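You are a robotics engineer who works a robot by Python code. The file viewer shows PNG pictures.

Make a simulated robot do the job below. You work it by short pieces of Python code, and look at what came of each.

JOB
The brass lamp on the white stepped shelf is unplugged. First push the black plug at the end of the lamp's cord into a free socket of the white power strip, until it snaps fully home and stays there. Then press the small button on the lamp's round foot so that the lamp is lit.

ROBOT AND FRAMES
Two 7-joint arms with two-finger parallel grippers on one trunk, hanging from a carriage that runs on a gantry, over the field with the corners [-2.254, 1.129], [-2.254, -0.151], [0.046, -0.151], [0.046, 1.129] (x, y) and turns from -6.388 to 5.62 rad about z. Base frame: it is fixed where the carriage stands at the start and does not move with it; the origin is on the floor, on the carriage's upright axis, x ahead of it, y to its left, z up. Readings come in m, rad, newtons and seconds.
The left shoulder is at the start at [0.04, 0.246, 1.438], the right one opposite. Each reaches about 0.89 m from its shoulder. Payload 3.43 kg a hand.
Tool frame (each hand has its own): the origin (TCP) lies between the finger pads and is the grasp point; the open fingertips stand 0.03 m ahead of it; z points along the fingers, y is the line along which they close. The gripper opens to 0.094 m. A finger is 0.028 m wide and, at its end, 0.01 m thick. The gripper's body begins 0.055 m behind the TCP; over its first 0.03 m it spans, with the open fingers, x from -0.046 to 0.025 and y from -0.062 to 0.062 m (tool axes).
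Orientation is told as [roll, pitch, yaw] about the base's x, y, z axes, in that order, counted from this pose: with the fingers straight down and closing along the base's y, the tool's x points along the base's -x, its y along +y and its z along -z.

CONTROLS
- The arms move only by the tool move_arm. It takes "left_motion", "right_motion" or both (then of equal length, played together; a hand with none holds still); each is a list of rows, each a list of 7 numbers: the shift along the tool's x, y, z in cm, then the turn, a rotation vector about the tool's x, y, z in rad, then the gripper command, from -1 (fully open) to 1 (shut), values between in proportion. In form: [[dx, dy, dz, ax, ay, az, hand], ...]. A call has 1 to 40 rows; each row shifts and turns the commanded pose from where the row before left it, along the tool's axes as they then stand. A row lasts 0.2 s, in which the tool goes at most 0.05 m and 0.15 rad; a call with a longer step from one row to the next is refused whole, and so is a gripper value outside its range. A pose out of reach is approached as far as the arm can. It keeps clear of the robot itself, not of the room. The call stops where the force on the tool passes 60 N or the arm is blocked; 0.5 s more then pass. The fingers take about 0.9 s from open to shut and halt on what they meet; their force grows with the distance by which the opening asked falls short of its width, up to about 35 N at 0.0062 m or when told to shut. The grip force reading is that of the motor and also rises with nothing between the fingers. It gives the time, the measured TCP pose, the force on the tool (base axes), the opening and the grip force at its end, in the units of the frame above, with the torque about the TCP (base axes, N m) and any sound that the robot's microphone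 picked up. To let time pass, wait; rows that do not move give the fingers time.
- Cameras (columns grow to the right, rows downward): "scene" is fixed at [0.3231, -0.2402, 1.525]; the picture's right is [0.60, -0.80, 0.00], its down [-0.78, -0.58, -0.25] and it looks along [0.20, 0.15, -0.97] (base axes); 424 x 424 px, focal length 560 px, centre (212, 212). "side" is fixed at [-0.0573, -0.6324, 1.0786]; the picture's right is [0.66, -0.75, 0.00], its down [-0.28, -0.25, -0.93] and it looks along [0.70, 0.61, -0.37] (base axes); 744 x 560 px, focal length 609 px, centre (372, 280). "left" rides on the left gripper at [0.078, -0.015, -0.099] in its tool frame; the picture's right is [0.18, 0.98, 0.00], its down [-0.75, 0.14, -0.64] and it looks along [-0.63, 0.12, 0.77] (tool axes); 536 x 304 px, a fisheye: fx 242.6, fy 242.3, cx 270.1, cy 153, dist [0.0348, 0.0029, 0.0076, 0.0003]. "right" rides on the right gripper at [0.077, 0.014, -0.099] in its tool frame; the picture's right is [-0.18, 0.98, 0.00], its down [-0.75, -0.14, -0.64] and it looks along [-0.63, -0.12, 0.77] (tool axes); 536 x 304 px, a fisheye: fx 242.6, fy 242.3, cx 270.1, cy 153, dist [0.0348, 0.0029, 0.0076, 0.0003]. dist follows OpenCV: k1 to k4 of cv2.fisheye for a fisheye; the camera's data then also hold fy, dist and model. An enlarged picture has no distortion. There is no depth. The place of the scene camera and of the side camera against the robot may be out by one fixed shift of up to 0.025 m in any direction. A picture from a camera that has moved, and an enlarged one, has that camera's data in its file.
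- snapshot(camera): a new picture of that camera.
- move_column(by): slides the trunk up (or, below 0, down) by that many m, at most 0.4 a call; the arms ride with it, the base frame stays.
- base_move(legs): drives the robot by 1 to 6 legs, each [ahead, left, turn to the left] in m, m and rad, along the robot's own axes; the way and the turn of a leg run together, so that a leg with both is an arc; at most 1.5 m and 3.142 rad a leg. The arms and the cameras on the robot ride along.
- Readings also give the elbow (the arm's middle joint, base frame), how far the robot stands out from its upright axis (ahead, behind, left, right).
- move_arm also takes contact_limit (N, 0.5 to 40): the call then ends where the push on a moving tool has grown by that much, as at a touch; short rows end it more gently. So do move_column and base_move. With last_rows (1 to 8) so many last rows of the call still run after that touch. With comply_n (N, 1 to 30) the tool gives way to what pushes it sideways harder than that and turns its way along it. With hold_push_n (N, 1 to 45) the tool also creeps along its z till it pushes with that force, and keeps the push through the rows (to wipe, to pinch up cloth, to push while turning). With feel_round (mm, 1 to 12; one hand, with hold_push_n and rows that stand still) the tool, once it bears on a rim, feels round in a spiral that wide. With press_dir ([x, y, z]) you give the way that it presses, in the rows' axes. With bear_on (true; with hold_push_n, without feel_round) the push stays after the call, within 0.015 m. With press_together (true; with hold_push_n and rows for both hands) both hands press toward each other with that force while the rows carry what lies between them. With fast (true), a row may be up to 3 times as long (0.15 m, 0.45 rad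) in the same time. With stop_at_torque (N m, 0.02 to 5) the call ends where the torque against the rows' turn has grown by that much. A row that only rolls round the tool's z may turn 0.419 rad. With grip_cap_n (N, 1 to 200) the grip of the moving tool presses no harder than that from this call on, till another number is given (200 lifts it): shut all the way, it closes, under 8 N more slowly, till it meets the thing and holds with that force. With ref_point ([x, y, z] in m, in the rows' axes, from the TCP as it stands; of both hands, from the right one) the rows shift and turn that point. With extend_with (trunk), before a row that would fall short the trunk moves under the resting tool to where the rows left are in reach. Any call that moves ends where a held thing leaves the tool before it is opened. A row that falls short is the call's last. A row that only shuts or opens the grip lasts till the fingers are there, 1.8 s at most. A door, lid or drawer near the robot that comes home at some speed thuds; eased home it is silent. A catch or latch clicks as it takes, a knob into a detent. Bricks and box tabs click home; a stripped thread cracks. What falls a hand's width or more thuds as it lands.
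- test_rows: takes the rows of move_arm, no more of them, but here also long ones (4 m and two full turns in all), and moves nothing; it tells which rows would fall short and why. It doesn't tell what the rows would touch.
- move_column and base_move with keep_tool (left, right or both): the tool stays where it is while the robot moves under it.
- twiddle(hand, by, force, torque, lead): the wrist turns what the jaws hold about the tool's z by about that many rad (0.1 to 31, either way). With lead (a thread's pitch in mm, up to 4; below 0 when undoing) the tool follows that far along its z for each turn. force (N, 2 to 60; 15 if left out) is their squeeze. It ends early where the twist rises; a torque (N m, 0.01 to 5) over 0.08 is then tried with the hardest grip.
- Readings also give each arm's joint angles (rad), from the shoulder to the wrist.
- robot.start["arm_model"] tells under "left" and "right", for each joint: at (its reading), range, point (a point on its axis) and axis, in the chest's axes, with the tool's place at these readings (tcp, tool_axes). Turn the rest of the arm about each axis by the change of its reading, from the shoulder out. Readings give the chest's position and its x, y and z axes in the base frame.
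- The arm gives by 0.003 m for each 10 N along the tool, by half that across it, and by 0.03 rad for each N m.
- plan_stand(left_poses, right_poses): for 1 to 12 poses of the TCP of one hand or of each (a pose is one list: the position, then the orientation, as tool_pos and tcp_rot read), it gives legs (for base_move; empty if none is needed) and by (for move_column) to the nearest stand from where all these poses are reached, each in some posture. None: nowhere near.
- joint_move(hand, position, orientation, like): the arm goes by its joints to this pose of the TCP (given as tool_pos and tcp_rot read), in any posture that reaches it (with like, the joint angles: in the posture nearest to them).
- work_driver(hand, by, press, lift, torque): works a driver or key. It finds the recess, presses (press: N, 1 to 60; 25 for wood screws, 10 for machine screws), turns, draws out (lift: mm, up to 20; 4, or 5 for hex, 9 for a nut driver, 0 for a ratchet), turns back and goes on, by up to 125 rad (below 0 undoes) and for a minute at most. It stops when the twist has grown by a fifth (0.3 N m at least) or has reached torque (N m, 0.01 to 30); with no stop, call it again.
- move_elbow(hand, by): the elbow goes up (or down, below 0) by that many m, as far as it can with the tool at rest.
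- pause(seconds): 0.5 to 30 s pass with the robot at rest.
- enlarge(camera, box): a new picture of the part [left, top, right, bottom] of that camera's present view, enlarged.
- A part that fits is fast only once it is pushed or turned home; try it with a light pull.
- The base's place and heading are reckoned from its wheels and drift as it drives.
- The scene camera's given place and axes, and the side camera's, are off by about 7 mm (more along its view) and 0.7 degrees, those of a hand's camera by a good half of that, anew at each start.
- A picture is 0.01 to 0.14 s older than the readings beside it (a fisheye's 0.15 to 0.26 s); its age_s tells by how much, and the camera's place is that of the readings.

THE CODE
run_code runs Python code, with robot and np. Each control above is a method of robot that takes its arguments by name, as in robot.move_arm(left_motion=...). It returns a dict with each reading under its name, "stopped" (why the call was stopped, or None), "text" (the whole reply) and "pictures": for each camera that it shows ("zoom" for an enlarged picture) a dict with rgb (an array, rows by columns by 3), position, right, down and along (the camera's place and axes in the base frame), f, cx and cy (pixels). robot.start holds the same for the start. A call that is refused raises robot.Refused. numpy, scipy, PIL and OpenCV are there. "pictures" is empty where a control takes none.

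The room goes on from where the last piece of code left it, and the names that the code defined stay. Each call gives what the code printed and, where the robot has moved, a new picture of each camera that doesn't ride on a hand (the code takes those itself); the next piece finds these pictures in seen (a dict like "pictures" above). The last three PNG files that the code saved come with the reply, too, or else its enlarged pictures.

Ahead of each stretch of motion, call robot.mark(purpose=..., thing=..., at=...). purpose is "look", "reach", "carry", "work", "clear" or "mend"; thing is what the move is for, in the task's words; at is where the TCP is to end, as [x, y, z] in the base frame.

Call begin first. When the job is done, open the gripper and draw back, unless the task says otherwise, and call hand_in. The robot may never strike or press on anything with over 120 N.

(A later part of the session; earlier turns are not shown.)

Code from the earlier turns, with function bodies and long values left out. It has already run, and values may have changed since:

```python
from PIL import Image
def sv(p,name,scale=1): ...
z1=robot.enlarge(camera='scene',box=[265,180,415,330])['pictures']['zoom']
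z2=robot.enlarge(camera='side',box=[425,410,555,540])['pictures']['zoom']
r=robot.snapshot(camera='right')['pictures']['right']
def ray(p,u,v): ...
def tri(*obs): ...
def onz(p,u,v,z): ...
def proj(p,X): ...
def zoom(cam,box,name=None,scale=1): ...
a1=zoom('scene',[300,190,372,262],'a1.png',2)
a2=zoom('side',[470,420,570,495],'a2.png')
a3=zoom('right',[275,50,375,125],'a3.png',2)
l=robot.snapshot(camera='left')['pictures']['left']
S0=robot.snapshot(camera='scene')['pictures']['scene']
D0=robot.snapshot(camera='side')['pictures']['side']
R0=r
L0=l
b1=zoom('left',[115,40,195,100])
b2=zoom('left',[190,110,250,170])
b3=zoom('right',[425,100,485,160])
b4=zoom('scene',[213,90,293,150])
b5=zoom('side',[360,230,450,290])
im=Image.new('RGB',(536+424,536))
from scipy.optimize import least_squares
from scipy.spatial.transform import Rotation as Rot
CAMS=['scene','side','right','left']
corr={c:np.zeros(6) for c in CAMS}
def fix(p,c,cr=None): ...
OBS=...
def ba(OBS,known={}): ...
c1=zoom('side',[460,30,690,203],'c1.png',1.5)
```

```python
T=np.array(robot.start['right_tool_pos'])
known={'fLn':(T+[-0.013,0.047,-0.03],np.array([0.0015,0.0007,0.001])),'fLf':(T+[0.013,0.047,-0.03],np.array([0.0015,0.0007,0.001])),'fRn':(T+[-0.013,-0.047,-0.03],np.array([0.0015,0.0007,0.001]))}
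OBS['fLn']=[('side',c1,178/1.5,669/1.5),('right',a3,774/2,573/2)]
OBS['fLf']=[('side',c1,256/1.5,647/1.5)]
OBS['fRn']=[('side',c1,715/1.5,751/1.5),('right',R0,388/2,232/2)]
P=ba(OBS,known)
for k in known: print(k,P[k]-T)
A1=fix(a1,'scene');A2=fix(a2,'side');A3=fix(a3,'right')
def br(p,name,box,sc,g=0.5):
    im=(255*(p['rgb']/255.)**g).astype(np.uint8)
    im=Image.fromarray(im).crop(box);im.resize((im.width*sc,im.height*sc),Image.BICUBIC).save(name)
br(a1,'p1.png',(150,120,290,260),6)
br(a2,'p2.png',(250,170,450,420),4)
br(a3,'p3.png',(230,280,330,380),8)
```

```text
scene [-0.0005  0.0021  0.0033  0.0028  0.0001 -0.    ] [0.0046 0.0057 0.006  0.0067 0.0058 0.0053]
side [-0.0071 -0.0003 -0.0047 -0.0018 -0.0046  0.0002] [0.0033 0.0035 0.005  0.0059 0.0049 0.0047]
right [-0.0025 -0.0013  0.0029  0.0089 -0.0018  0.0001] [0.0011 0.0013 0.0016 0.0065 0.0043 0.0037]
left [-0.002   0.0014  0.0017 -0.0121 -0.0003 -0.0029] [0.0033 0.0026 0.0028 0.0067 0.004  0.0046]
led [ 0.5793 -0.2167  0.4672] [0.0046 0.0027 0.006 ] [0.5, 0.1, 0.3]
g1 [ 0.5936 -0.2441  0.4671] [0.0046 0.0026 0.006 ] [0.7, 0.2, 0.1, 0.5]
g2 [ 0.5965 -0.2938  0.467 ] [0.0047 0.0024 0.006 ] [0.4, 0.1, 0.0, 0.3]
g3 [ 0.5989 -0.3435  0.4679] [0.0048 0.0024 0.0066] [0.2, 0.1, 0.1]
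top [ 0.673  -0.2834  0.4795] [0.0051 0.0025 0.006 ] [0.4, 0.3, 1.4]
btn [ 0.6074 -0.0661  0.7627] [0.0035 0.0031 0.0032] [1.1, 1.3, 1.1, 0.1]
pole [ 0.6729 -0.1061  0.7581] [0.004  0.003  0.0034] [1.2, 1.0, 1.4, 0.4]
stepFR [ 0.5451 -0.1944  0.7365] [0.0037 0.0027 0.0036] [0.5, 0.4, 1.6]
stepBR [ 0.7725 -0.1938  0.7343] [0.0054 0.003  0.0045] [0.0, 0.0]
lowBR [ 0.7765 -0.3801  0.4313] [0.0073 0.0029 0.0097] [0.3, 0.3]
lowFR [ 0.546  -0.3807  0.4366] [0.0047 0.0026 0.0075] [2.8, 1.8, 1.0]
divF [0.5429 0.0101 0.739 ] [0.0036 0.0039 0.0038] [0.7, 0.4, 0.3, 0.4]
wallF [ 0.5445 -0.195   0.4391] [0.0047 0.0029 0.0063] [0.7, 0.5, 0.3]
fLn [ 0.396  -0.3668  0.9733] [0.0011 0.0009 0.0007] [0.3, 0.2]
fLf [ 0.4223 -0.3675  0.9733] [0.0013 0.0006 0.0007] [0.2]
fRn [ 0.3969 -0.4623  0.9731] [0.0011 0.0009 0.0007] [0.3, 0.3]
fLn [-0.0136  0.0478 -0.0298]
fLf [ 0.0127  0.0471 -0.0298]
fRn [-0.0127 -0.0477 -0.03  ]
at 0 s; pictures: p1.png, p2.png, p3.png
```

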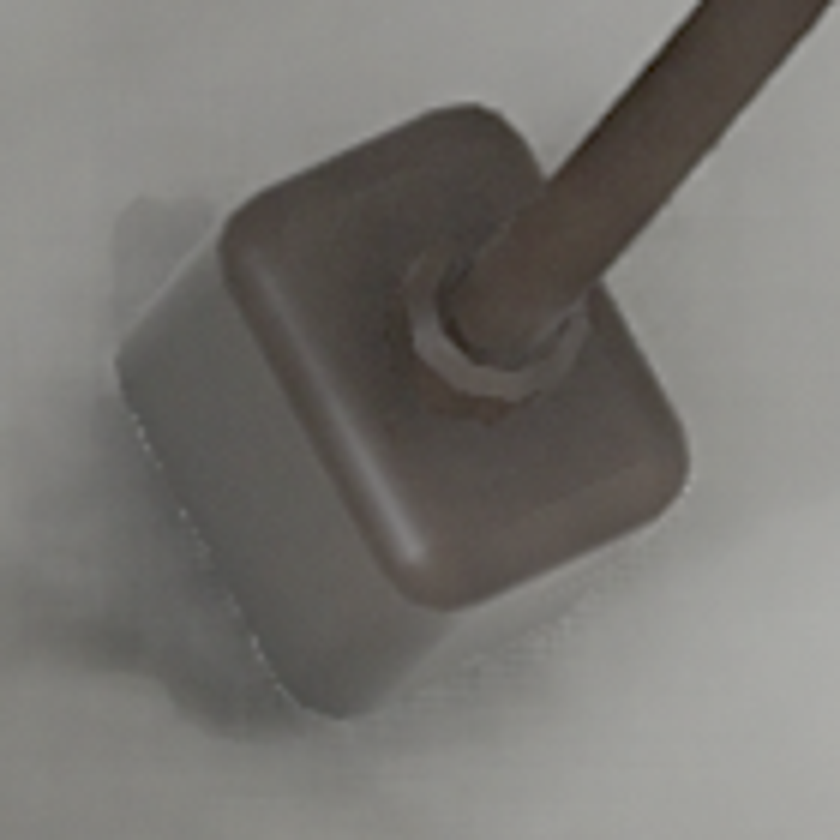

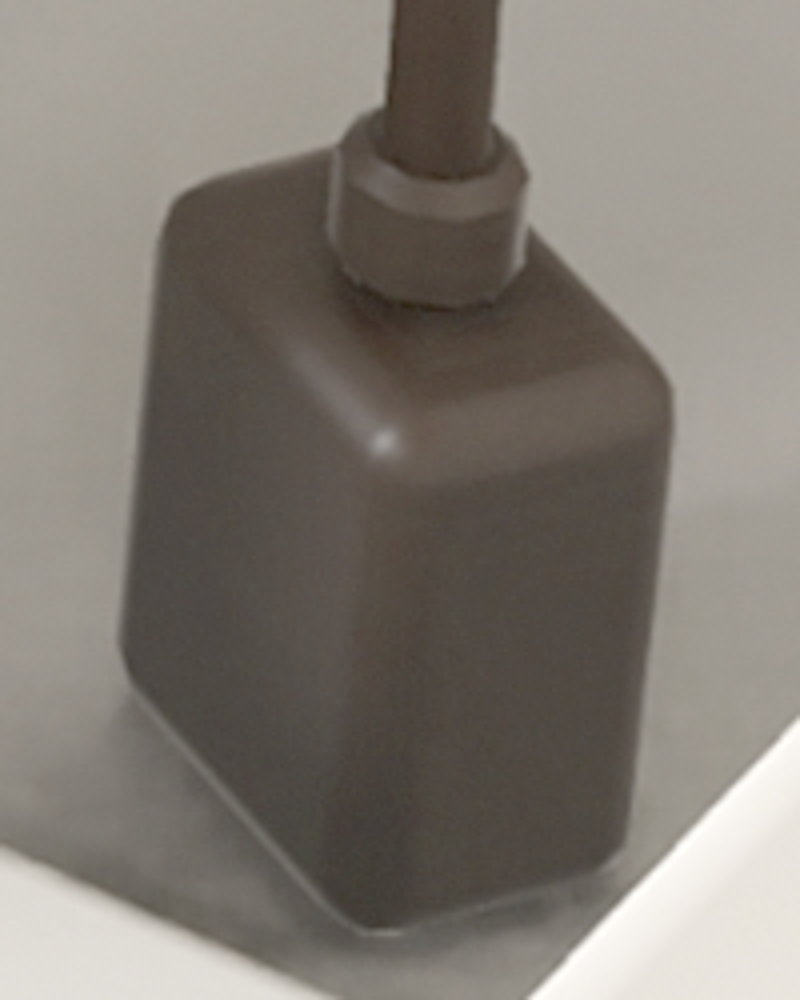

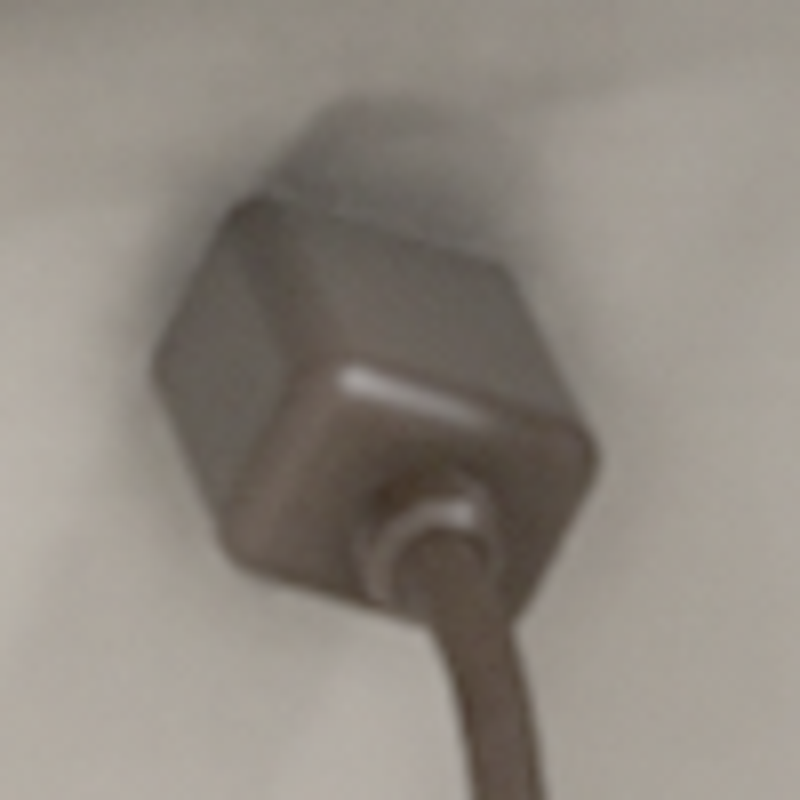

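```python
import itertools
def box_res(p,pts,c,Rm,h,rad):
    cs=np.array([c+Rm@(np.array(s)*(h-rad)) for s in itertools.product([-1,1],repeat=3)])
    uv=np.array([proj(p,x) for x in cs])
    from scipy.spatial import ConvexHull
    H=ConvexHull(uv);V=H.vertices
    out=[]
    for q in pts:
        best=None
        o,d=ray(p,*q)
        for i in range(len(V)):
            a=cs[V[i]]-o;b=cs[V[(i+1)%len(V)]]-o
            a=a-(a@d)*d;b=b-(b@d)*d
            t=np.clip(-a@(b-a)/((b-a)@(b-a)),0,1);dd=np.linalg.norm(a+t*(b-a))
            best=dd if best is None else min(best,dd)
        ins=np.all(H.equations[:,:2]@q+H.equations[:,2]<0)
        out.append((-best if ins else best)-rad)
    return np.array(out)
s1=np.array([(260,186),(340,143),(420,110),(470,101),(530,150),(620,310),(670,405),(690,470),(130,400),(200,545),(270,680),(160,305),(200,255),(335,717),(117,365)])/6+[150,120]
s2=np.array([(220,174),(300,153),(170,205),(155,270),(135,460),(120,630),(170,728),(260,830),(335,915),(380,933),(450,918),(580,878),(625,845),(645,680),(670,450),(665,375),(600,295),(550,243)])/4+[250,170]
s3=np.array([(230,218),(190,295),(152,370),(180,450),(220,545),(270,585),(400,618),(540,585),(580,510),(601,460),(560,365),(520,290),(460,250),(340,215)])/8+[230,280]
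def f(x):
    Rm=Rot.from_euler('xyz',[x[3],x[4],x[5]]).as_matrix()
    o=[]
    for i,(p,s) in enumerate([(A1,s1),(A2,s2),(A3,s3)]):
        o+=list(box_res(p,s+x[10+2*i:12+2*i]*1000,x[:3],Rm,x[6:9],x[9])/0.0002)
    o+=list(x[10:]*1000/1.0)
    return np.array(o)
s=least_squares(f,[0.672,-0.283,0.458,0,0,-0.45,0.01,0.013,0.016,0.003]+[0]*6,x_scale=0.01)
print(s.x,np.abs(s.fun).max()); plug0=s.x.copy()
Sf=fix(S0,'scene');Df=fix(D0,'side');Rf=fix(R0,'right');Lf=fix(L0,'left')
print('desk far corner',tri((Df,1080/1.6,508/1.6),(Rf,553/2,375/2),(Lf,140/2,294/2)))
for uv in [(710,896),(900,690),(1030,560)]: print('desk edge',onz(Df,uv[0]/1.6,uv[1]/1.6,0.73))
for uv in [(463,0),(520,200),(548,330)]: print('desk edge R',onz(Rf,uv[0]/2,uv[1]/2,0.73))
print('shade low',tri((Sf,330/2.5,146/2.5),(Df,503/1.6,77/1.6)))
print('cord start',tri((Sf,781/2.5,325/2.5),(Df,740/1.6,433/1.6)))
print('other plug top',tri((fix(z1,'scene'),307,279),(A3,178/2,596/2),(fix(b1,'left'),128,277)))
# cord curve
cs=[(800,330),(835,352),(860,382),(885,402),(893,440),(890,485),(878,515),(860,538)]
cd=np.array([(740,433),(770,442),(790,470),(810,525),(835,575),(848,620),(847,665),(835,692),(828,715)])/1.6
cdd=np.vstack([np.linspace(cd[i],cd[i+1],20) for i in range(len(cd)-1)])
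for c in cs:
    b=min([tri((Sf,c[0]/2.5,c[1]/2.5),(Df,*d)) for d in cdd],key=lambda t:t[1][0]);print('cord',b[0],round(b[1][0],4))
```

```text
[ 0.6742 -0.2829  0.4545 -0.0113  0.0018 -0.4918  0.0093  0.0125  0.0168
  0.0037  0.0015 -0.0002 -0.0007  0.0004  0.0002  0.0001] 2.178334372194624
desk far corner (array([ 0.7081, -0.4601,  0.7518]), [0.0043489246691349485, 0.0007022991516196558, 0.003716820600931568])
desk edge [ 0.216  -0.4504  0.73  ]
desk edge [ 0.4157 -0.4471  0.73  ]
desk edge [ 0.6297 -0.4493  0.73  ]
desk edge R [ 0.3454 -0.461   0.73  ]
desk edge R [ 0.514  -0.4546  0.73  ]
desk edge R [ 0.6642 -0.4574  0.73  ]
shade low (array([ 0.4946, -0.0307,  1.0637]), [0.008428514051091343, 0.008428514051091423])
cord start (array([ 0.673 , -0.1638,  0.7462]), [0.00032334205823710346, 0.0003233420582369698])
other plug top (array([ 0.6076, -0.3928,  0.5066]), [0.0008167608973216878, 0.00036688988723562705, 0.0005670619891110113])
cord [ 0.6784 -0.1744  0.7434] 0.0002
cord [ 0.6846 -0.1984  0.7321] 0.0001
cord [ 0.702  -0.2199  0.678 ] 0.0001
cord [ 0.7957 -0.2399  0.4652] 0.0001
cord [ 0.7425 -0.2611  0.536 ] 0.0
cord [ 0.7081 -0.2779  0.5462] 0.0
cord [ 0.6932 -0.2844  0.5212] 0.0
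cord [ 0.6771 -0.2843  0.5025] 0.0
at 0 s; pictures: none, as the robot has not moved
```

```python
d1=zoom('scene',[0,0,160,160],'d1.png',2)
d2=zoom('side',[440,250,560,480],'d2.png',1.5)
d3=zoom('scene',[285,115,405,235],'d3.png',2)
print(d2['rgb'].shape)
```

```text
(560, 744, 3)
at 0 s; pictures: d1.png, d2.png, d3.png
```

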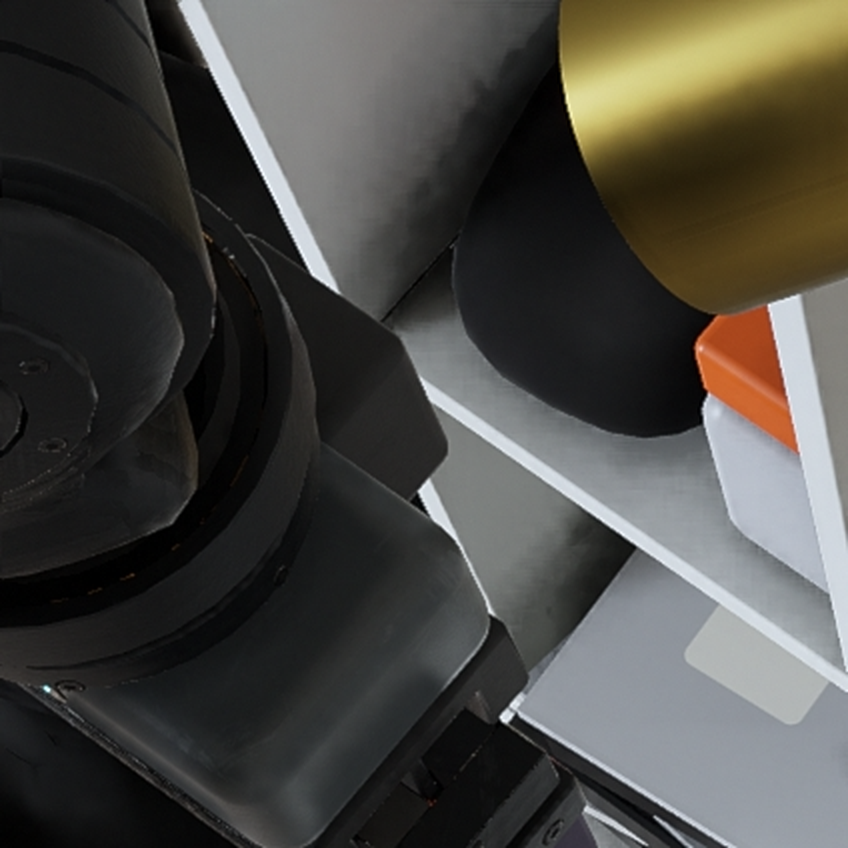

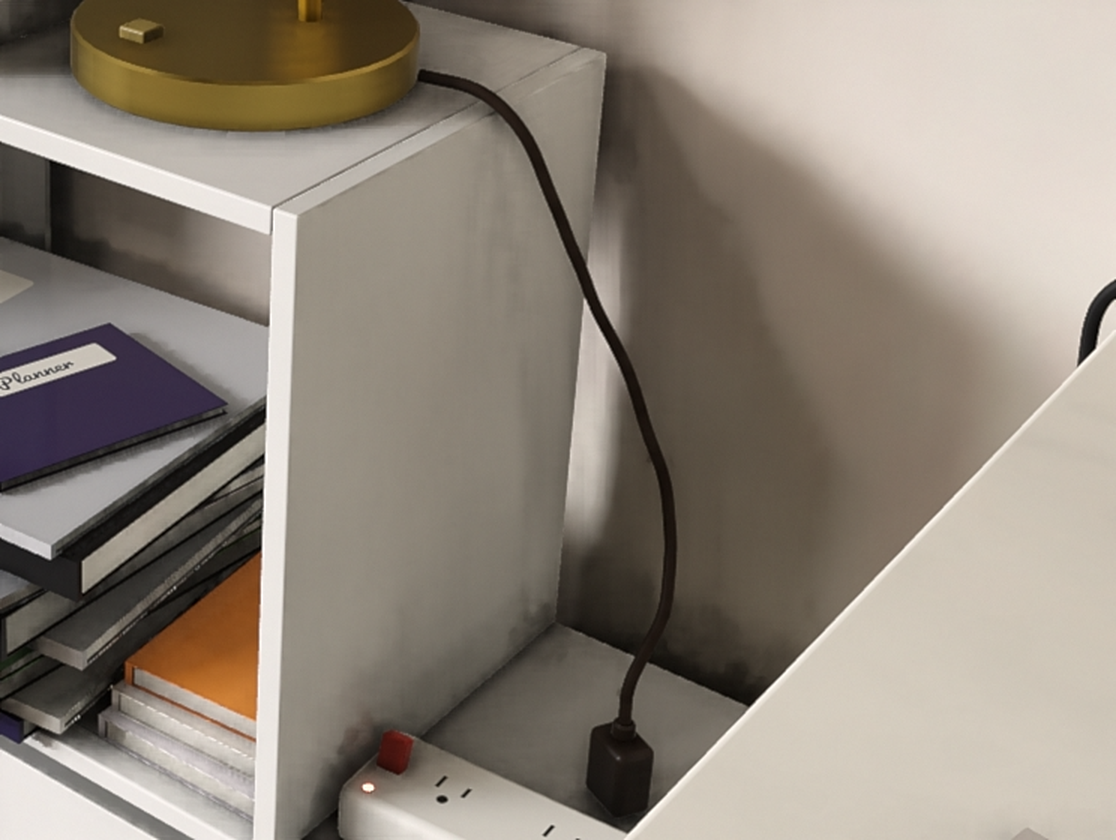

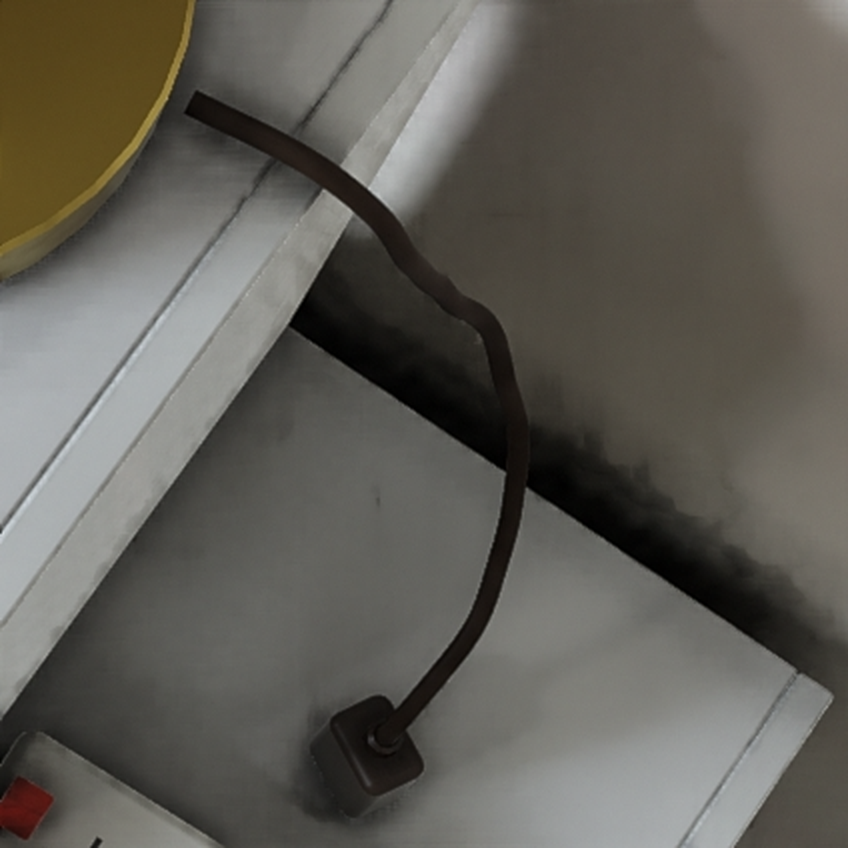

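```python
from PIL import ImageDraw
def overlay(p,curves,name,sc=2,g=0.6):
    im=Image.fromarray((255*(p['rgb']/255.)**g).astype(np.uint8));im=im.resize((int(im.width*sc),int(im.height*sc)),Image.BICUBIC)
    d=ImageDraw.Draw(im)
    for c,col in curves:
        uv=[tuple(proj(p,x)*sc) for x in c]
        if len(uv)==1: d.ellipse([uv[0][0]-3,uv[0][1]-3,uv[0][0]+3,uv[0][1]+3],outline=col)
        else: d.line(uv,fill=col)
    im.save(name)
def circ(c,ax,r):
    ax=np.array(ax,float);ax/=np.linalg.norm(ax);u=np.cross(ax,[0.3,0.5,0.8]);u/=np.linalg.norm(u);v=np.cross(ax,u)
    return [np.array(c)+r*(np.cos(t)*u+np.sin(t)*v) for t in np.linspace(0,2*np.pi,40)]
TL=np.array(robot.start['left_tool_pos']);ax6=np.array([-0.5978,-0.8017,0])
D1=fix(d1,'scene')
overlay(D1,[(circ(TL+[0,0,0.12],[0,0,1],0.04),'red'),(circ(TL+[0,0,0.135],[0,0,1],0.04),'orange'),(circ(TL+[0,0,0.19]+0.035*ax6,ax6,0.035),'cyan'),(circ(TL+[0,0,0.19]-0.035*ax6,ax6,0.035),'blue'),([TL+[0,0,0.19]+0.035*ax6],'cyan'),([TL+[0,0,0.19]+0.045*ax6],'green'),([TL+[0.046,-0.02,0.075],TL+[0.046,0.02,0.075],TL+[0.046,0.02,0.1],TL+[0.046,-0.02,0.1],TL+[0.046,-0.02,0.075]],'yellow')],'o.png',2,0.5)
R_HOME=np.diag([-1.,1,-1])
def Rm_of(rpy): return Rot.from_euler('xyz',rpy).as_matrix()@R_HOME
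def rpy_of(R): return Rot.from_matrix(R@R_HOME.T).as_euler('xyz')
lean=np.radians(18)
Rg=Rm_of([0,-lean,-0.492]);Rs=Rm_of([0,-lean,0.053]);print(Rg[:,2])
pc=plug0[:3]
Tg=pc-0.022*Rg[:,2]; Ts=np.array([0.604,-0.2935,0.484])-0.022*Rs[:,2]
print(Tg,Ts)
print(robot.plan_stand(right_poses=[list(Tg)+list(rpy_of(Rg)),list(Ts)+list(rpy_of(Rs)),list(Ts+[0,0,0.1])+list(rpy_of(Rs))])['text'])
```

```text
[ 0.2724 -0.146  -0.9511]
[ 0.6682 -0.2797  0.4755] [ 0.5972 -0.2939  0.5049]
legs: [[0.0458, 0.0, 0.0], [0.0, 0.0, 0.262]]
by: -0.5
at 0 s; pictures: scene, side, o.png
```

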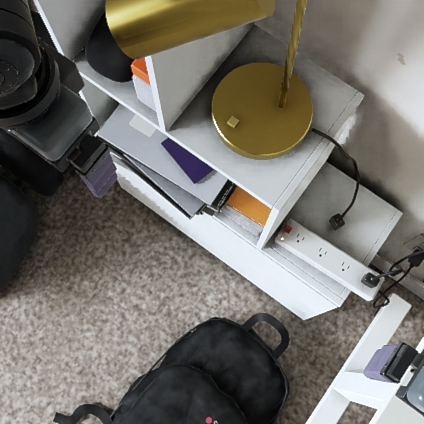

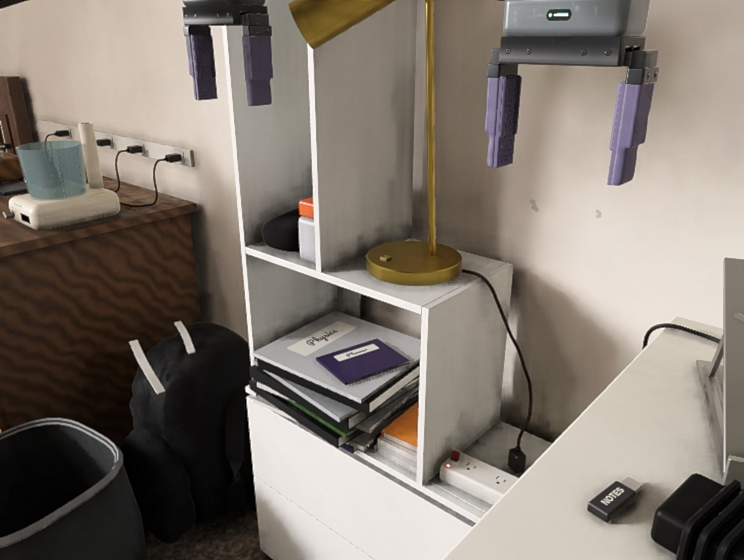

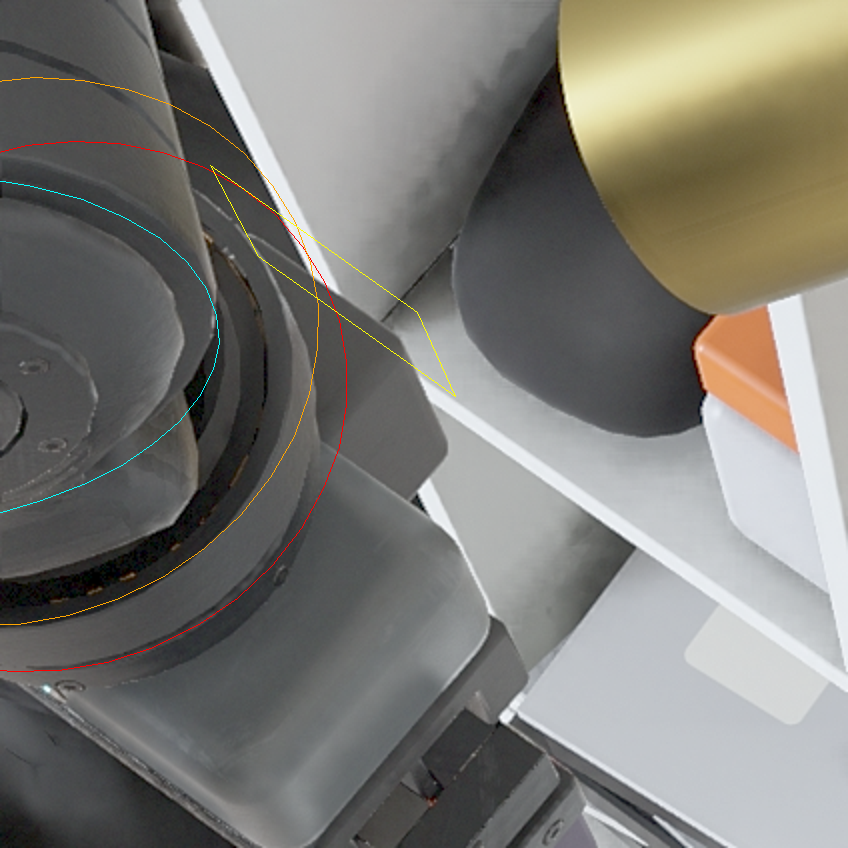

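```python
AM=robot.start['arm_model']
def fk(q,h='right'):
    m=AM[h];R=np.eye(3);t=np.zeros(3);pts=[];axs=[]
    for i in range(7):
        p=R@np.array(m['point'][i])+t;a=R@np.array(m['axis'][i]);a/=np.linalg.norm(a);pts.append(p);axs.append(a)
        Ri=Rot.from_rotvec(a*(q[i]-m['at'][i])).as_matrix();R=Ri@R;t=Ri@(t-p)+p
    return R@np.array(m['tcp'])+t,R@np.array(m['tool_axes']).T,np.array(pts),np.array(axs)
def ik(q,T,Rt,chest,h='right'):
    q=np.array(q,float);rg=np.array(AM[h]['range'])
    for it in range(200):
        p,R,pts,axs=fk(q,h);e=np.r_[T-chest-p,0.3*Rot.from_matrix(Rt@R.T).as_rotvec()]
        if np.linalg.norm(e)<1e-5:break
        J=np.vstack([np.cross(axs,p-pts).T,0.3*axs.T])
        q=np.clip(q+J.T@np.linalg.solve(J@J.T+1e-4*np.eye(6),e),rg[:,0],rg[:,1])
    return q,np.linalg.norm(e),pts+chest,axs
from scipy.spatial.transform import Slerp
def pose(st,h='right'): return np.array(st[h+'_tool_pos']),Rm_of(st[h+'_tcp_rot'])
def rows_through(p0,R0,poses,grips):
    rows=[];p,R=p0,R0
    for (q,Q),g in zip(poses,grips):
        rows.append([*(100*R.T@(q-p)).tolist(),*Rot.from_matrix(R.T@Q).as_rotvec().tolist(),float(g)]);p,R=q,Q
    return rows
def bez(pts,t):
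    pts=[np.array(x,float) for x in pts]
    while len(pts)>1: pts=[(1-t)*a+t*b for a,b in zip(pts,pts[1:])]
    return pts[0]
def path(p0,R0,p1,R1,n,ctrl=(),ease=True):
    sl=Slerp([0,1],Rot.from_matrix([R0,R1]));out=[]
    for i in range(1,n+1):
        t=i/n
        if ease:t=0.5*t+0.5*(3*t*t-2*t**3)
        out.append((bez([p0,*ctrl,p1],t),sl(min(t,1)).as_matrix()))
    return out
def gcmd(w): return float(np.clip(1-2*w/0.094,-1,1))
lean=np.radians(16)
Rg=Rm_of([0,-lean,-0.492]);Rs=Rm_of([0,-lean,0.053]);Rpre=Rm_of([0,-lean,-0.3])
Tg=pc-0.022*Rg[:,2]
st=robot.start;p0,R0_=pose(st);ch=np.array(st['chest position']);q=st['right_joint angles']
T1=np.array([0.615,-0.305,1.05])
for T_,R_ in path(p0,R0_,T1,Rpre,8):
    q,e,pts,axs=ik(q,T_,R_,ch)
print(q,e,'elbow',pts[3],'wrist',pts[5])
for dz in (0.5,0.55):
  for nm,T_,R_ in [('g',Tg,Rg),('s',Ts,Rs)]:
    q2,e,pts,axs=ik(q,T_,R_,ch-[0,0,dz]);print(dz,nm,q2,round(e,4),'elbow',pts[3],'j5',pts[4],'wrist',pts[5],axs[5])
rows=rows_through(p0,R0_,path(p0,R0_,T1,Rpre,8),[gcmd(0.055)]*8)
print(robot.test_rows(right_motion=rows+rows_through(T1,Rpre,[(Tg+[0,0,0.5],Rg),(Ts+[0,0,0.54],Rs),(Ts+[0,0,0.5],Rs)],[0]*3))['text'])
print('book corners',tri((Sf,478/2.5,546/2.5),(Df,545/1.6,678/1.6)),tri((Sf,243/2.5,335/2.5),(Df,407/1.6,565/1.6)),tri((Sf,531/2.5,513/2.5),(Df,577/1.6,640/1.6)))
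```

```text
[ 1.0035  0.6225 -0.9553  1.2011 -1.3737 -0.6891  2.174 ] 3.4895904150523205e-06 elbow [ 0.2931 -0.4227  1.2974] wrist [ 0.565  -0.2896  1.2327]
0.5 g [ 1.0509  0.3484 -1.0306  0.6687 -1.0605 -0.6955  2.0124] 0.0 elbow [ 0.331  -0.3364  0.7892] j5 [ 0.6049 -0.2971  0.7219] wrist [ 0.6227 -0.2553  0.6583] [ 0.9679 -0.0338  0.2492]
0.5 s [ 0.9187  0.6764 -1.0067  1.2584 -1.2048 -0.5838  1.7794] 0.0 elbow [ 0.272  -0.4374  0.781 ] j5 [ 0.5378 -0.3392  0.7527] wrist [ 0.545  -0.2967  0.6876] [0.9281 0.2567 0.2697]
0.55 g [ 1.0997  0.396  -1.0056  0.7861 -1.2193 -0.7281  2.1389] 0.0 elbow [ 0.3339 -0.3523  0.7565] j5 [ 0.6116 -0.299   0.7221] wrist [ 0.6227 -0.2553  0.6583] [0.9683 0.0915 0.2324]
0.55 s [ 0.9785  0.6983 -0.9672  1.3324 -1.3494 -0.5808  1.8819] 0.0 elbow [ 0.2776 -0.444   0.7486] j5 [ 0.5418 -0.3377  0.7539] wrist [ 0.545  -0.2967  0.6876] [0.8976 0.3542 0.2624]
every row is in reach
book corners (array([ 0.5002, -0.0625,  0.5138]), [0.0028937651448512295, 0.002893765144851311]) (array([0.5183, 0.1701, 0.5474]), [0.0031688976216932767, 0.0031688976216930793]) (array([ 0.5331, -0.0813,  0.5495]), [0.0015894299440342723, 0.0015894299440341508])
at 0 s; pictures: scene, side
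```

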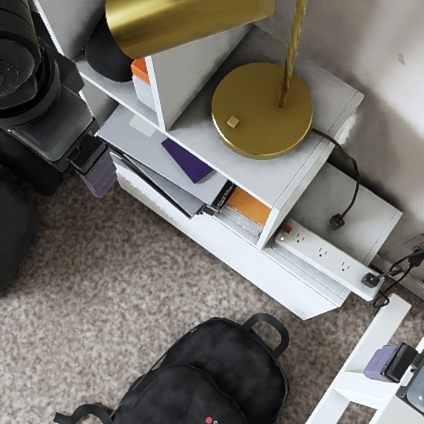

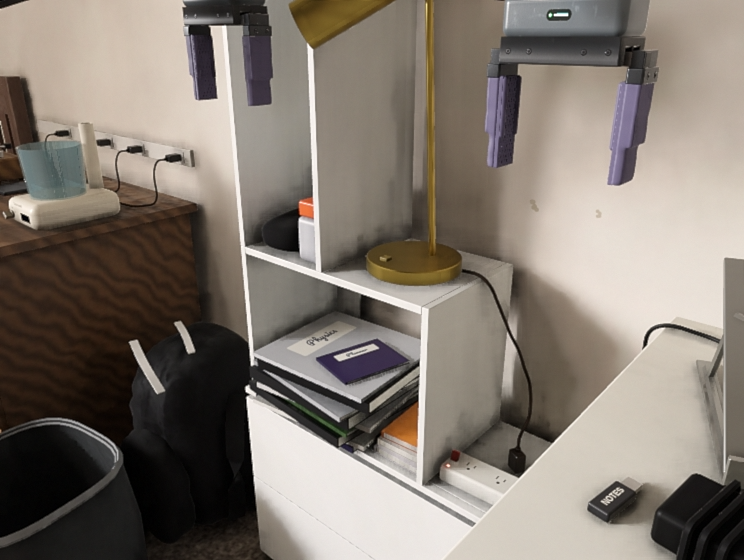

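```python
def dbox(p,lo,hi): return np.linalg.norm(np.maximum(0,np.maximum(np.array(lo)-p,p-np.array(hi))))
DESK=([-0.6,-1.2,0.715],[0.72,-0.455,0.745]);WALL=([0.545,-0.195,0],[0.775,0.2,0.738])
def clr(pts):
    P_=np.vstack([np.linspace(pts[a],pts[b],15) for a,b in [(1,3),(3,4),(4,5),(5,6)]])
    return round(min(dbox(p,*DESK) for p in P_),3),round(min(dbox(p,*WALL) for p in P_),3)
def nullscan(q,T_,R_,chest,steps):
    q,e,pts,axs=ik(q,T_,R_,chest);out=[(q,e,pts)]
    for s_ in steps:
        p,R,pp,axs=fk(q);J=np.vstack([np.cross(axs,p-pp).T,axs.T]);n=np.linalg.svd(J)[2][-1];n*=np.sign(n[2])
        q,e,pts,axs=ik(q+s_*n,T_,R_,chest);out.append((q,e,pts))
    return out
for off in ([0,0,-0.44],[0,0,-0.47],[0,0,-0.5],[0,0.06,-0.48],[0.045,0.05,-0.4]):
  print(off)
  for nm,T_,R_ in [('g',Tg,Rg),('s',Ts,Rs),('s+',Ts+[0,0,0.035],Rs)]:
    for q2,e,pts in nullscan(q,T_,R_,ch+off,[0.2]*4)[::2]:
        print('  ',nm,np.round(q2,2),round(e,4),'elbow',pts[3],clr(pts))
```

```text
[0, 0, -0.44]
   g [ 1.02  0.22 -1.04  0.39 -0.84 -0.61  1.8 ] 0.0 elbow [ 0.3339 -0.2949  0.836 ] (np.float64(0.164), np.float64(0.06))
   g [ 0.93  0.24 -0.78  0.48 -0.77 -0.8   1.61] 0.0 elbow [ 0.3203 -0.3057  0.8166] (np.float64(0.154), np.float64(0.06))
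   g [ 0.84  0.23 -0.56  0.58 -0.64 -0.96  1.39] 0.0 elbow [ 0.3042 -0.3073  0.7942] (np.float64(0.151), np.float64(0.06))
   s [ 0.86  0.63 -1.05  1.13 -1.03 -0.57  1.64] 0.0 elbow [ 0.2684 -0.4227  0.8198] (np.float64(0.078), np.float64(0.101))
   s [ 0.72  0.56 -0.76  1.12 -1.07 -0.73  1.48] 0.0 elbow [ 0.2527 -0.4088  0.7896] (np.float64(0.064), np.float64(0.101))
   s [ 0.61  0.48 -0.49  1.12 -1.07 -0.9   1.3 ] 0.0 elbow [ 0.2375 -0.3879  0.7612] (np.float64(0.069), np.float64(0.101))
   s+ [ 0.89  0.66 -1.02  1.21 -1.13 -0.58  1.72] 0.0 elbow [ 0.27   -0.4323  0.8321] (np.float64(0.088), np.float64(0.101))
   s+ [ 0.75  0.59 -0.74  1.19 -1.19 -0.75  1.58] 0.0 elbow [ 0.2565 -0.4165  0.7999] (np.float64(0.067), np.float64(0.101))
   s+ [ 0.64  0.49 -0.46  1.18 -1.22 -0.93  1.42] 0.0 elbow [ 0.2437 -0.3931  0.7698] (np.float64(0.067), np.float64(0.101))
[0, 0, -0.47]
   g [ 1.03  0.3  -1.04  0.56 -0.96 -0.66  1.92] 0.0 elbow [ 0.331  -0.3207  0.8108] (np.float64(0.147), np.float64(0.06))
   g [ 0.93  0.3  -0.78  0.61 -0.89 -0.85  1.73] 0.0 elbow [ 0.3178 -0.3238  0.7897] (np.float64(0.138), np.float64(0.06))
   g [ 0.84  0.27 -0.55  0.69 -0.78 -1.02  1.51] 0.0 elbow [ 0.3021 -0.3209  0.7662] (np.float64(0.136), np.float64(0.06))
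   s [ 0.89  0.66 -1.03  1.2  -1.12 -0.58  1.71] 0.0 elbow [ 0.2697 -0.4311  0.8004] (np.float64(0.06), np.float64(0.101))
   s [ 0.75  0.59 -0.74  1.18 -1.17 -0.74  1.57] 0.0 elbow [ 0.2558 -0.4156  0.7684] (np.float64(0.046), np.float64(0.101))
   s [ 0.64  0.49 -0.46  1.17 -1.2  -0.93  1.4 ] 0.0 elbow [ 0.2426 -0.3926  0.7385] (np.float64(0.062), np.float64(0.101))
   s+ [ 0.92  0.68 -1.    1.27 -1.22 -0.58  1.79] 0.0 elbow [ 0.2725 -0.4383  0.8127] (np.float64(0.07), np.float64(0.101))
   s+ [ 0.79  0.6  -0.71  1.24 -1.3  -0.75  1.67] 0.0 elbow [ 0.2611 -0.421   0.7792] (np.float64(0.048), np.float64(0.101))
   s+ [ 0.68  0.5  -0.44  1.22 -1.35 -0.94  1.53] 0.0 elbow [ 0.2511 -0.3954  0.7482] (np.float64(0.06), np.float64(0.101))
[0, 0, -0.5]
   g [ 1.05  0.35 -1.03  0.67 -1.06 -0.7   2.01] 0.0 elbow [ 0.331  -0.3364  0.7892] (np.float64(0.127), np.float64(0.06))
   g [ 0.95  0.33 -0.76  0.7  -1.01 -0.89  1.83] 0.0 elbow [ 0.3185 -0.3354  0.7663] (np.float64(0.121), np.float64(0.06))
   g [ 0.85  0.3  -0.52  0.76 -0.91 -1.07  1.62] 0.0 elbow [ 0.3036 -0.3296  0.7415] (np.float64(0.125), np.float64(0.06))
   s [ 0.92  0.68 -1.01  1.26 -1.2  -0.58  1.78] 0.0 elbow [ 0.272  -0.4374  0.781 ] (np.float64(0.04), np.float64(0.101))
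   s [ 0.78  0.6  -0.72  1.23 -1.28 -0.75  1.65] 0.0 elbow [ 0.2603 -0.4203  0.7476] (np.float64(0.035), np.float64(0.101))
   s [ 0.67  0.5  -0.44  1.21 -1.33 -0.94  1.51] 0.0 elbow [ 0.2497 -0.3952  0.7167] (np.float64(0.06), np.float64(0.101))
   s+ [ 0.96  0.69 -0.98  1.31 -1.31 -0.58  1.85] 0.0 elbow [ 0.2757 -0.4425  0.7933] (np.float64(0.05), np.float64(0.101))
   s+ [ 0.82  0.61 -0.69  1.28 -1.4  -0.76  1.75] 0.0 elbow [ 0.2669 -0.4236  0.7589] (np.float64(0.034), np.float64(0.101))
   s+ [ 0.74  0.52 -0.48  1.26 -1.47 -0.91  1.66] 0.0 elbow [ 0.2615 -0.4031  0.7345] (np.float64(0.052), np.float64(0.101))
[0, 0.06, -0.48]
   g [ 1.03  0.39 -1.01  0.56 -0.98 -0.62  1.85] 0.0 elbow [ 0.3251 -0.2909  0.8073] (np.float64(0.164), np.float64(0.06))
   g [ 0.94  0.38 -0.74  0.61 -0.92 -0.81  1.66] 0.0 elbow [ 0.3128 -0.2925  0.7869] (np.float64(0.155), np.float64(0.06))
   g [ 0.84  0.35 -0.49  0.68 -0.82 -0.99  1.45] 0.0 elbow [ 0.2985 -0.2885  0.7637] (np.float64(0.153), np.float64(0.06))
   s [ 0.89  0.74 -1.    1.18 -1.12 -0.51  1.63] 0.0 elbow [ 0.2563 -0.3963  0.8025] (np.float64(0.082), np.float64(0.101))
   s [ 0.75  0.67 -0.7   1.15 -1.18 -0.67  1.49] 0.0 elbow [ 0.2455 -0.3814  0.7716] (np.float64(0.078), np.float64(0.101))
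   s [ 0.64  0.57 -0.42  1.14 -1.23 -0.85  1.34] 0.0 elbow [ 0.2362 -0.3593  0.7419] (np.float64(0.096), np.float64(0.101))
   s+ [ 0.93  0.77 -0.97  1.24 -1.21 -0.51  1.69] 0.0 elbow [ 0.2575 -0.4038  0.8152] (np.float64(0.087), np.float64(0.101))
   s+ [ 0.79  0.69 -0.68  1.21 -1.3  -0.68  1.58] 0.0 elbow [ 0.2494 -0.3875  0.7827] (np.float64(0.077), np.float64(0.101))
   s+ [ 0.68  0.59 -0.4   1.19 -1.36 -0.87  1.45] 0.0 elbow [ 0.2432 -0.3635  0.752 ] (np.float64(0.092), np.float64(0.101))
[0.045, 0.05, -0.4]
   g [ 0.87  0.41 -1.04  0.65 -0.82 -0.61  1.84] 0.0 elbow [ 0.3392 -0.3077  0.8431] (np.float64(0.16), np.float64(0.06))
   g [ 0.77  0.39 -0.77  0.69 -0.76 -0.77  1.63] 0.0 elbow [ 0.3236 -0.3058  0.8232] (np.float64(0.155), np.float64(0.06))
   g [ 0.67  0.35 -0.53  0.74 -0.65 -0.91  1.39] 0.0 elbow [ 0.3068 -0.298   0.8023] (np.float64(0.157), np.float64(0.06))
   s [ 0.72  0.76 -1.04  1.22 -0.92 -0.52  1.57] 0.0 elbow [ 0.2708 -0.4089  0.8499] (np.float64(0.1), np.float64(0.101))
   s [ 0.58  0.69 -0.75  1.2  -0.97 -0.65  1.41] 0.0 elbow [ 0.253  -0.3947  0.8199] (np.float64(0.092), np.float64(0.101))
   s [ 0.46  0.59 -0.47  1.2  -0.99 -0.8   1.23] 0.0 elbow [ 0.2363 -0.3726  0.7905] (np.float64(0.093), np.float64(0.101))
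   s+ [ 0.75  0.8  -1.01  1.31 -1.01 -0.54  1.65] 0.0 elbow [ 0.2699 -0.4205  0.8629] (np.float64(0.111), np.float64(0.101))
   s+ [ 0.6   0.72 -0.72  1.29 -1.08 -0.67  1.51] 0.0 elbow [ 0.2538 -0.4051  0.8305] (np.float64(0.097), np.float64(0.101))
   s+ [ 0.48  0.62 -0.44  1.28 -1.12 -0.83  1.35] 0.0 elbow [ 0.2392 -0.381   0.7986] (np.float64(0.091), np.float64(0.101))
at 0 s; pictures: none, as the robot has not moved
```

```python
# shade rim circle fit
rimS=[(560,0),(560,60),(572,130),(610,215),(660,280),(715,313)]
e1=zoom('side',[280,0,440,120],'e1.png',1.5);E1=fix(e1,'side')
print('bag straps',tri((Df,213/1.6,545/1.6),(Lf,860/2,168/2)),tri((Df,286/1.6,515/1.6),(Lf,828/2,218/2)))
for uv in rimS: print([np.round(onz(D1,uv[0]/2,uv[1]/2,z),3) for z in (1.06,1.10,1.14)])
for uv in [(463,5),(480,40),(503,77)]:
    o,d=ray(Df,uv[0]/1.6,uv[1]/1.6);print([np.round(o+d*(y-o[1])/d[1],3) for y in (-0.05,0,0.03)])
```

```text
bag straps (array([0.4855, 0.5623, 0.4501]), [0.0016150428813329171, 0.00161504288133288]) (array([0.5858, 0.536 , 0.4676]), [0.0018831692707542563, 0.001883169270754605])
[array([0.523, 0.035, 1.06 ]), array([0.505, 0.012, 1.1  ]), array([ 0.488, -0.012,  1.14 ])]
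[array([0.514, 0.028, 1.06 ]), array([0.497, 0.004, 1.1  ]), array([ 0.48 , -0.019,  1.14 ])]
[array([0.504, 0.017, 1.06 ]), array([ 0.488, -0.005,  1.1  ]), array([ 0.472, -0.028,  1.14 ])]
[array([0.495, 0.001, 1.06 ]), array([ 0.48, -0.02,  1.1 ]), array([ 0.465, -0.041,  1.14 ])]
[array([ 0.49 , -0.014,  1.06 ]), array([ 0.476, -0.034,  1.1  ]), array([ 0.461, -0.053,  1.14 ])]
[array([ 0.491, -0.026,  1.06 ]), array([ 0.476, -0.044,  1.1  ]), array([ 0.462, -0.063,  1.14 ])]
[array([ 0.451, -0.05 ,  1.113]), array([0.495, 0.   , 1.115]), array([0.522, 0.03 , 1.117])]
[array([ 0.466, -0.05 ,  1.089]), array([0.512, 0.   , 1.09 ]), array([0.539, 0.03 , 1.091])]
[array([ 0.488, -0.05 ,  1.064]), array([0.536, 0.   , 1.062]), array([0.564, 0.03 , 1.061])]
at 0 s; pictures: e1.png
```

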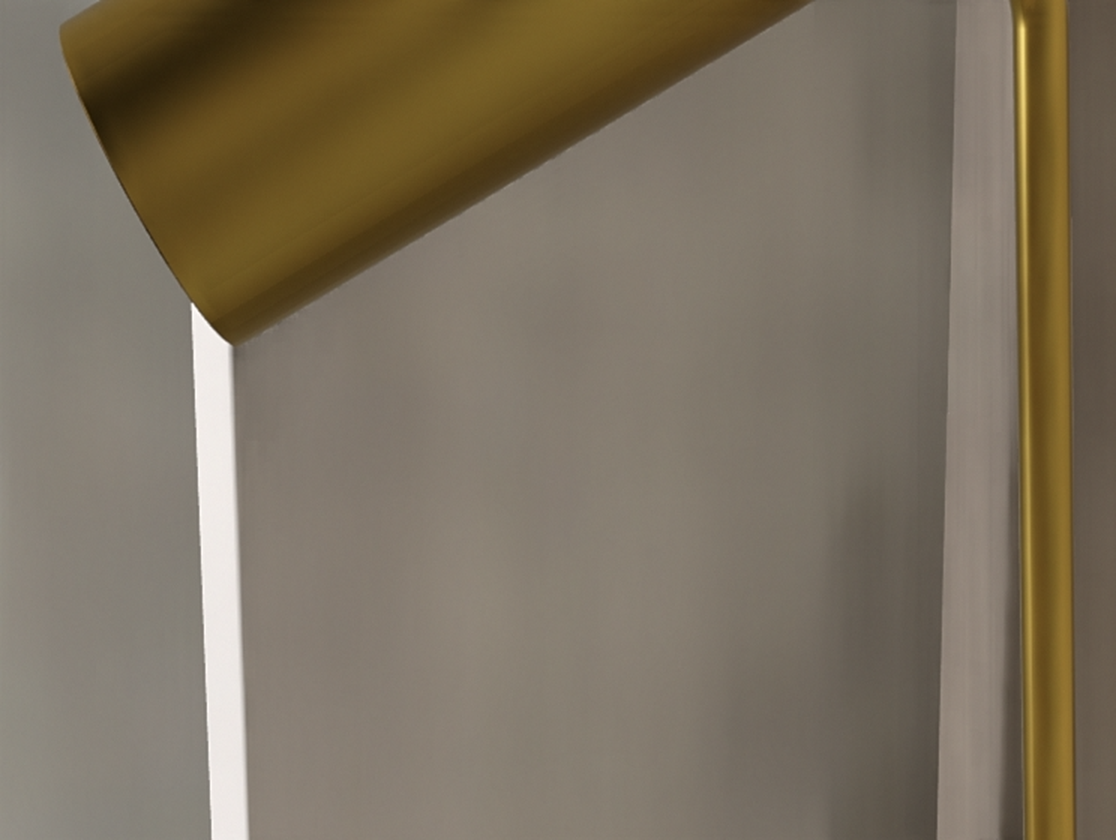

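```python
def ikw(q,T,Rt,chest,Rc,h='right'):
    q,e,pts,axs=ik(q,Rc.T@(T-chest),Rc.T@Rt,np.zeros(3),h);return q,e,pts@Rc.T+chest,axs@Rc.T
def show(st,h='right'):
    print('stopped:',st['stopped'],'t',st['t'])
    for k in ('tool_pos','tcp_rot','contact_force','wrist_torque','finger_gap','grasp_force','joint angles','elbow'): print(' ',k,st.get(h+'_'+k))
    print('  chest',st.get('chest position'),st.get('robot x, y, heading'))
    for k in st:
        if k not in robot.start: print(' ',k,st[k])
Rc=Rot.from_euler('z',0.2).as_matrix();ok=True
for nm,T_,R_ in [('g',Tg,Rg),('s',Ts,Rs),('s+',Ts+[0,0,0.035],Rs)]:
    q2,e,pts,axs=ikw(q,T_,R_,ch+[-0.004,0.04,-0.4],Rc);print(nm,np.round(q2,2),round(e,4),pts[3],pts[4],clr(pts));ok&=e<1e-3 and clr(pts)[0]>0.085
if ok:
    robot.mark(purpose='reach',thing='black plug',at=[0.48,-0.285,1.003])
    st=robot.base_move(legs=[[0,0.04,0.2]]);print(st['text'])
```

```text
g [ 0.83  0.57 -0.97  0.63 -0.83 -0.55  1.89] 0.0 [ 0.3432 -0.3042  0.8493] [ 0.5992 -0.2869  0.7258] (np.float64(0.164), np.float64(0.06))
s [ 0.64  0.91 -0.97  1.22 -0.88 -0.45  1.65] 0.0 [ 0.2796 -0.4109  0.866 ] [ 0.5299 -0.3312  0.756 ] (np.float64(0.107), np.float64(0.101))
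s+ [ 0.66  0.97 -0.94  1.32 -0.97 -0.46  1.72] 0.0 [ 0.278  -0.4231  0.8807] [ 0.5325 -0.3319  0.7912] (np.float64(0.119), np.float64(0.101))
t: 1.2
left_tool_pos: [0.3817, 0.11, 1.0336]
left_tcp_rot: [-0.004, 0.0, 0.2]
left_contact_force: [-0.1, -0.5, -1.3]
left_wrist_torque: [0.01, -0.02, -0.01]
left_finger_gap: 0.0941
left_grasp_force: 0.2
left_joint angles: [0.133, -0.11, -0.599, 1.806, -0.037, -1.977, 0.641]
left_elbow: [0.0649, 0.2493, 1.111]
right_tool_pos: [0.4792, -0.2868, 1.0017]
right_tcp_rot: [-0.001, 0.0, 0.2]
right_contact_force: [-0.3, -0.6, -0.7]
right_wrist_torque: [0.03, 0.03, 0.01]
right_finger_gap: 0.0939
right_grasp_force: 0.1
right_joint angles: [0.592, 1.096, -0.805, 1.682, -1.461, -0.405, 1.969]
right_elbow: [0.2565, -0.4575, 1.3057]
trunk travel left (down, up): [-0.591, 0.19]
robot x, y, heading: [-0.0016, 0.0387, 0.2]
stands out: [0.476, 0.094, 0.309, 0.616]
chest position: [-0.003, 0.0391, 1.437]
chest axes: [[0.9801, 0.1984, -0.0002], [-0.1984, 0.9801, -0.0004], [0.0001, 0.0004, 1.0]]
at 1 s; pictures: scene, side
```

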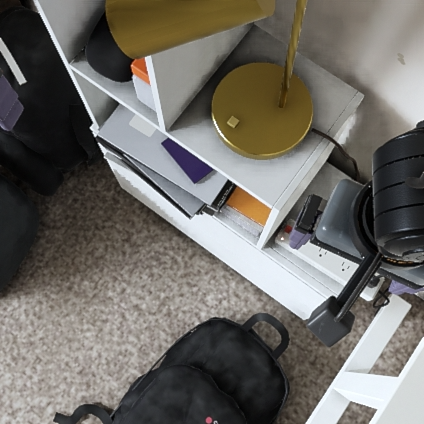

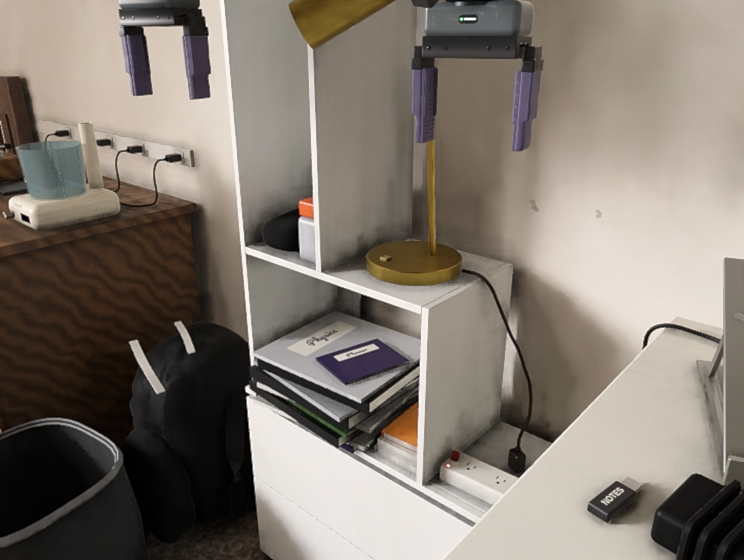

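```python
f1=zoom('scene',[280,190,424,360],'f1.png',2);F1=fix(f1,'scene')
p0,R0_=pose(st)
def tp(x,st=None):
    return p0+R0_@np.array(x)
grid=[([tp([x,-0.02,-0.11]),tp([x,0.04,-0.11])],'red') for x in (0.06,0.08,0.10)]+[([tp([0.06,y,-0.11]),tp([0.1,y,-0.11])],'cyan') for y in (-0.02,0,0.02,0.04)]
overlay(F1,grid+[([tp([0.077,0.014,-0.099])],'yellow')],'o.png',2)
R1=robot.snapshot(camera='right')['pictures']['right']
print(proj(R1,P['g2']),proj(R1,pc))
g1=zoom('right',[200,20,300,100],'g1.png',2)
g2=zoom('side',[390,20,570,160],'g2.png',1.5)
st1=st
```

```text
[267.0662  56.8077] [270.6901  81.5356]
at 1 s; pictures: o.png, g1.png, g2.png
```

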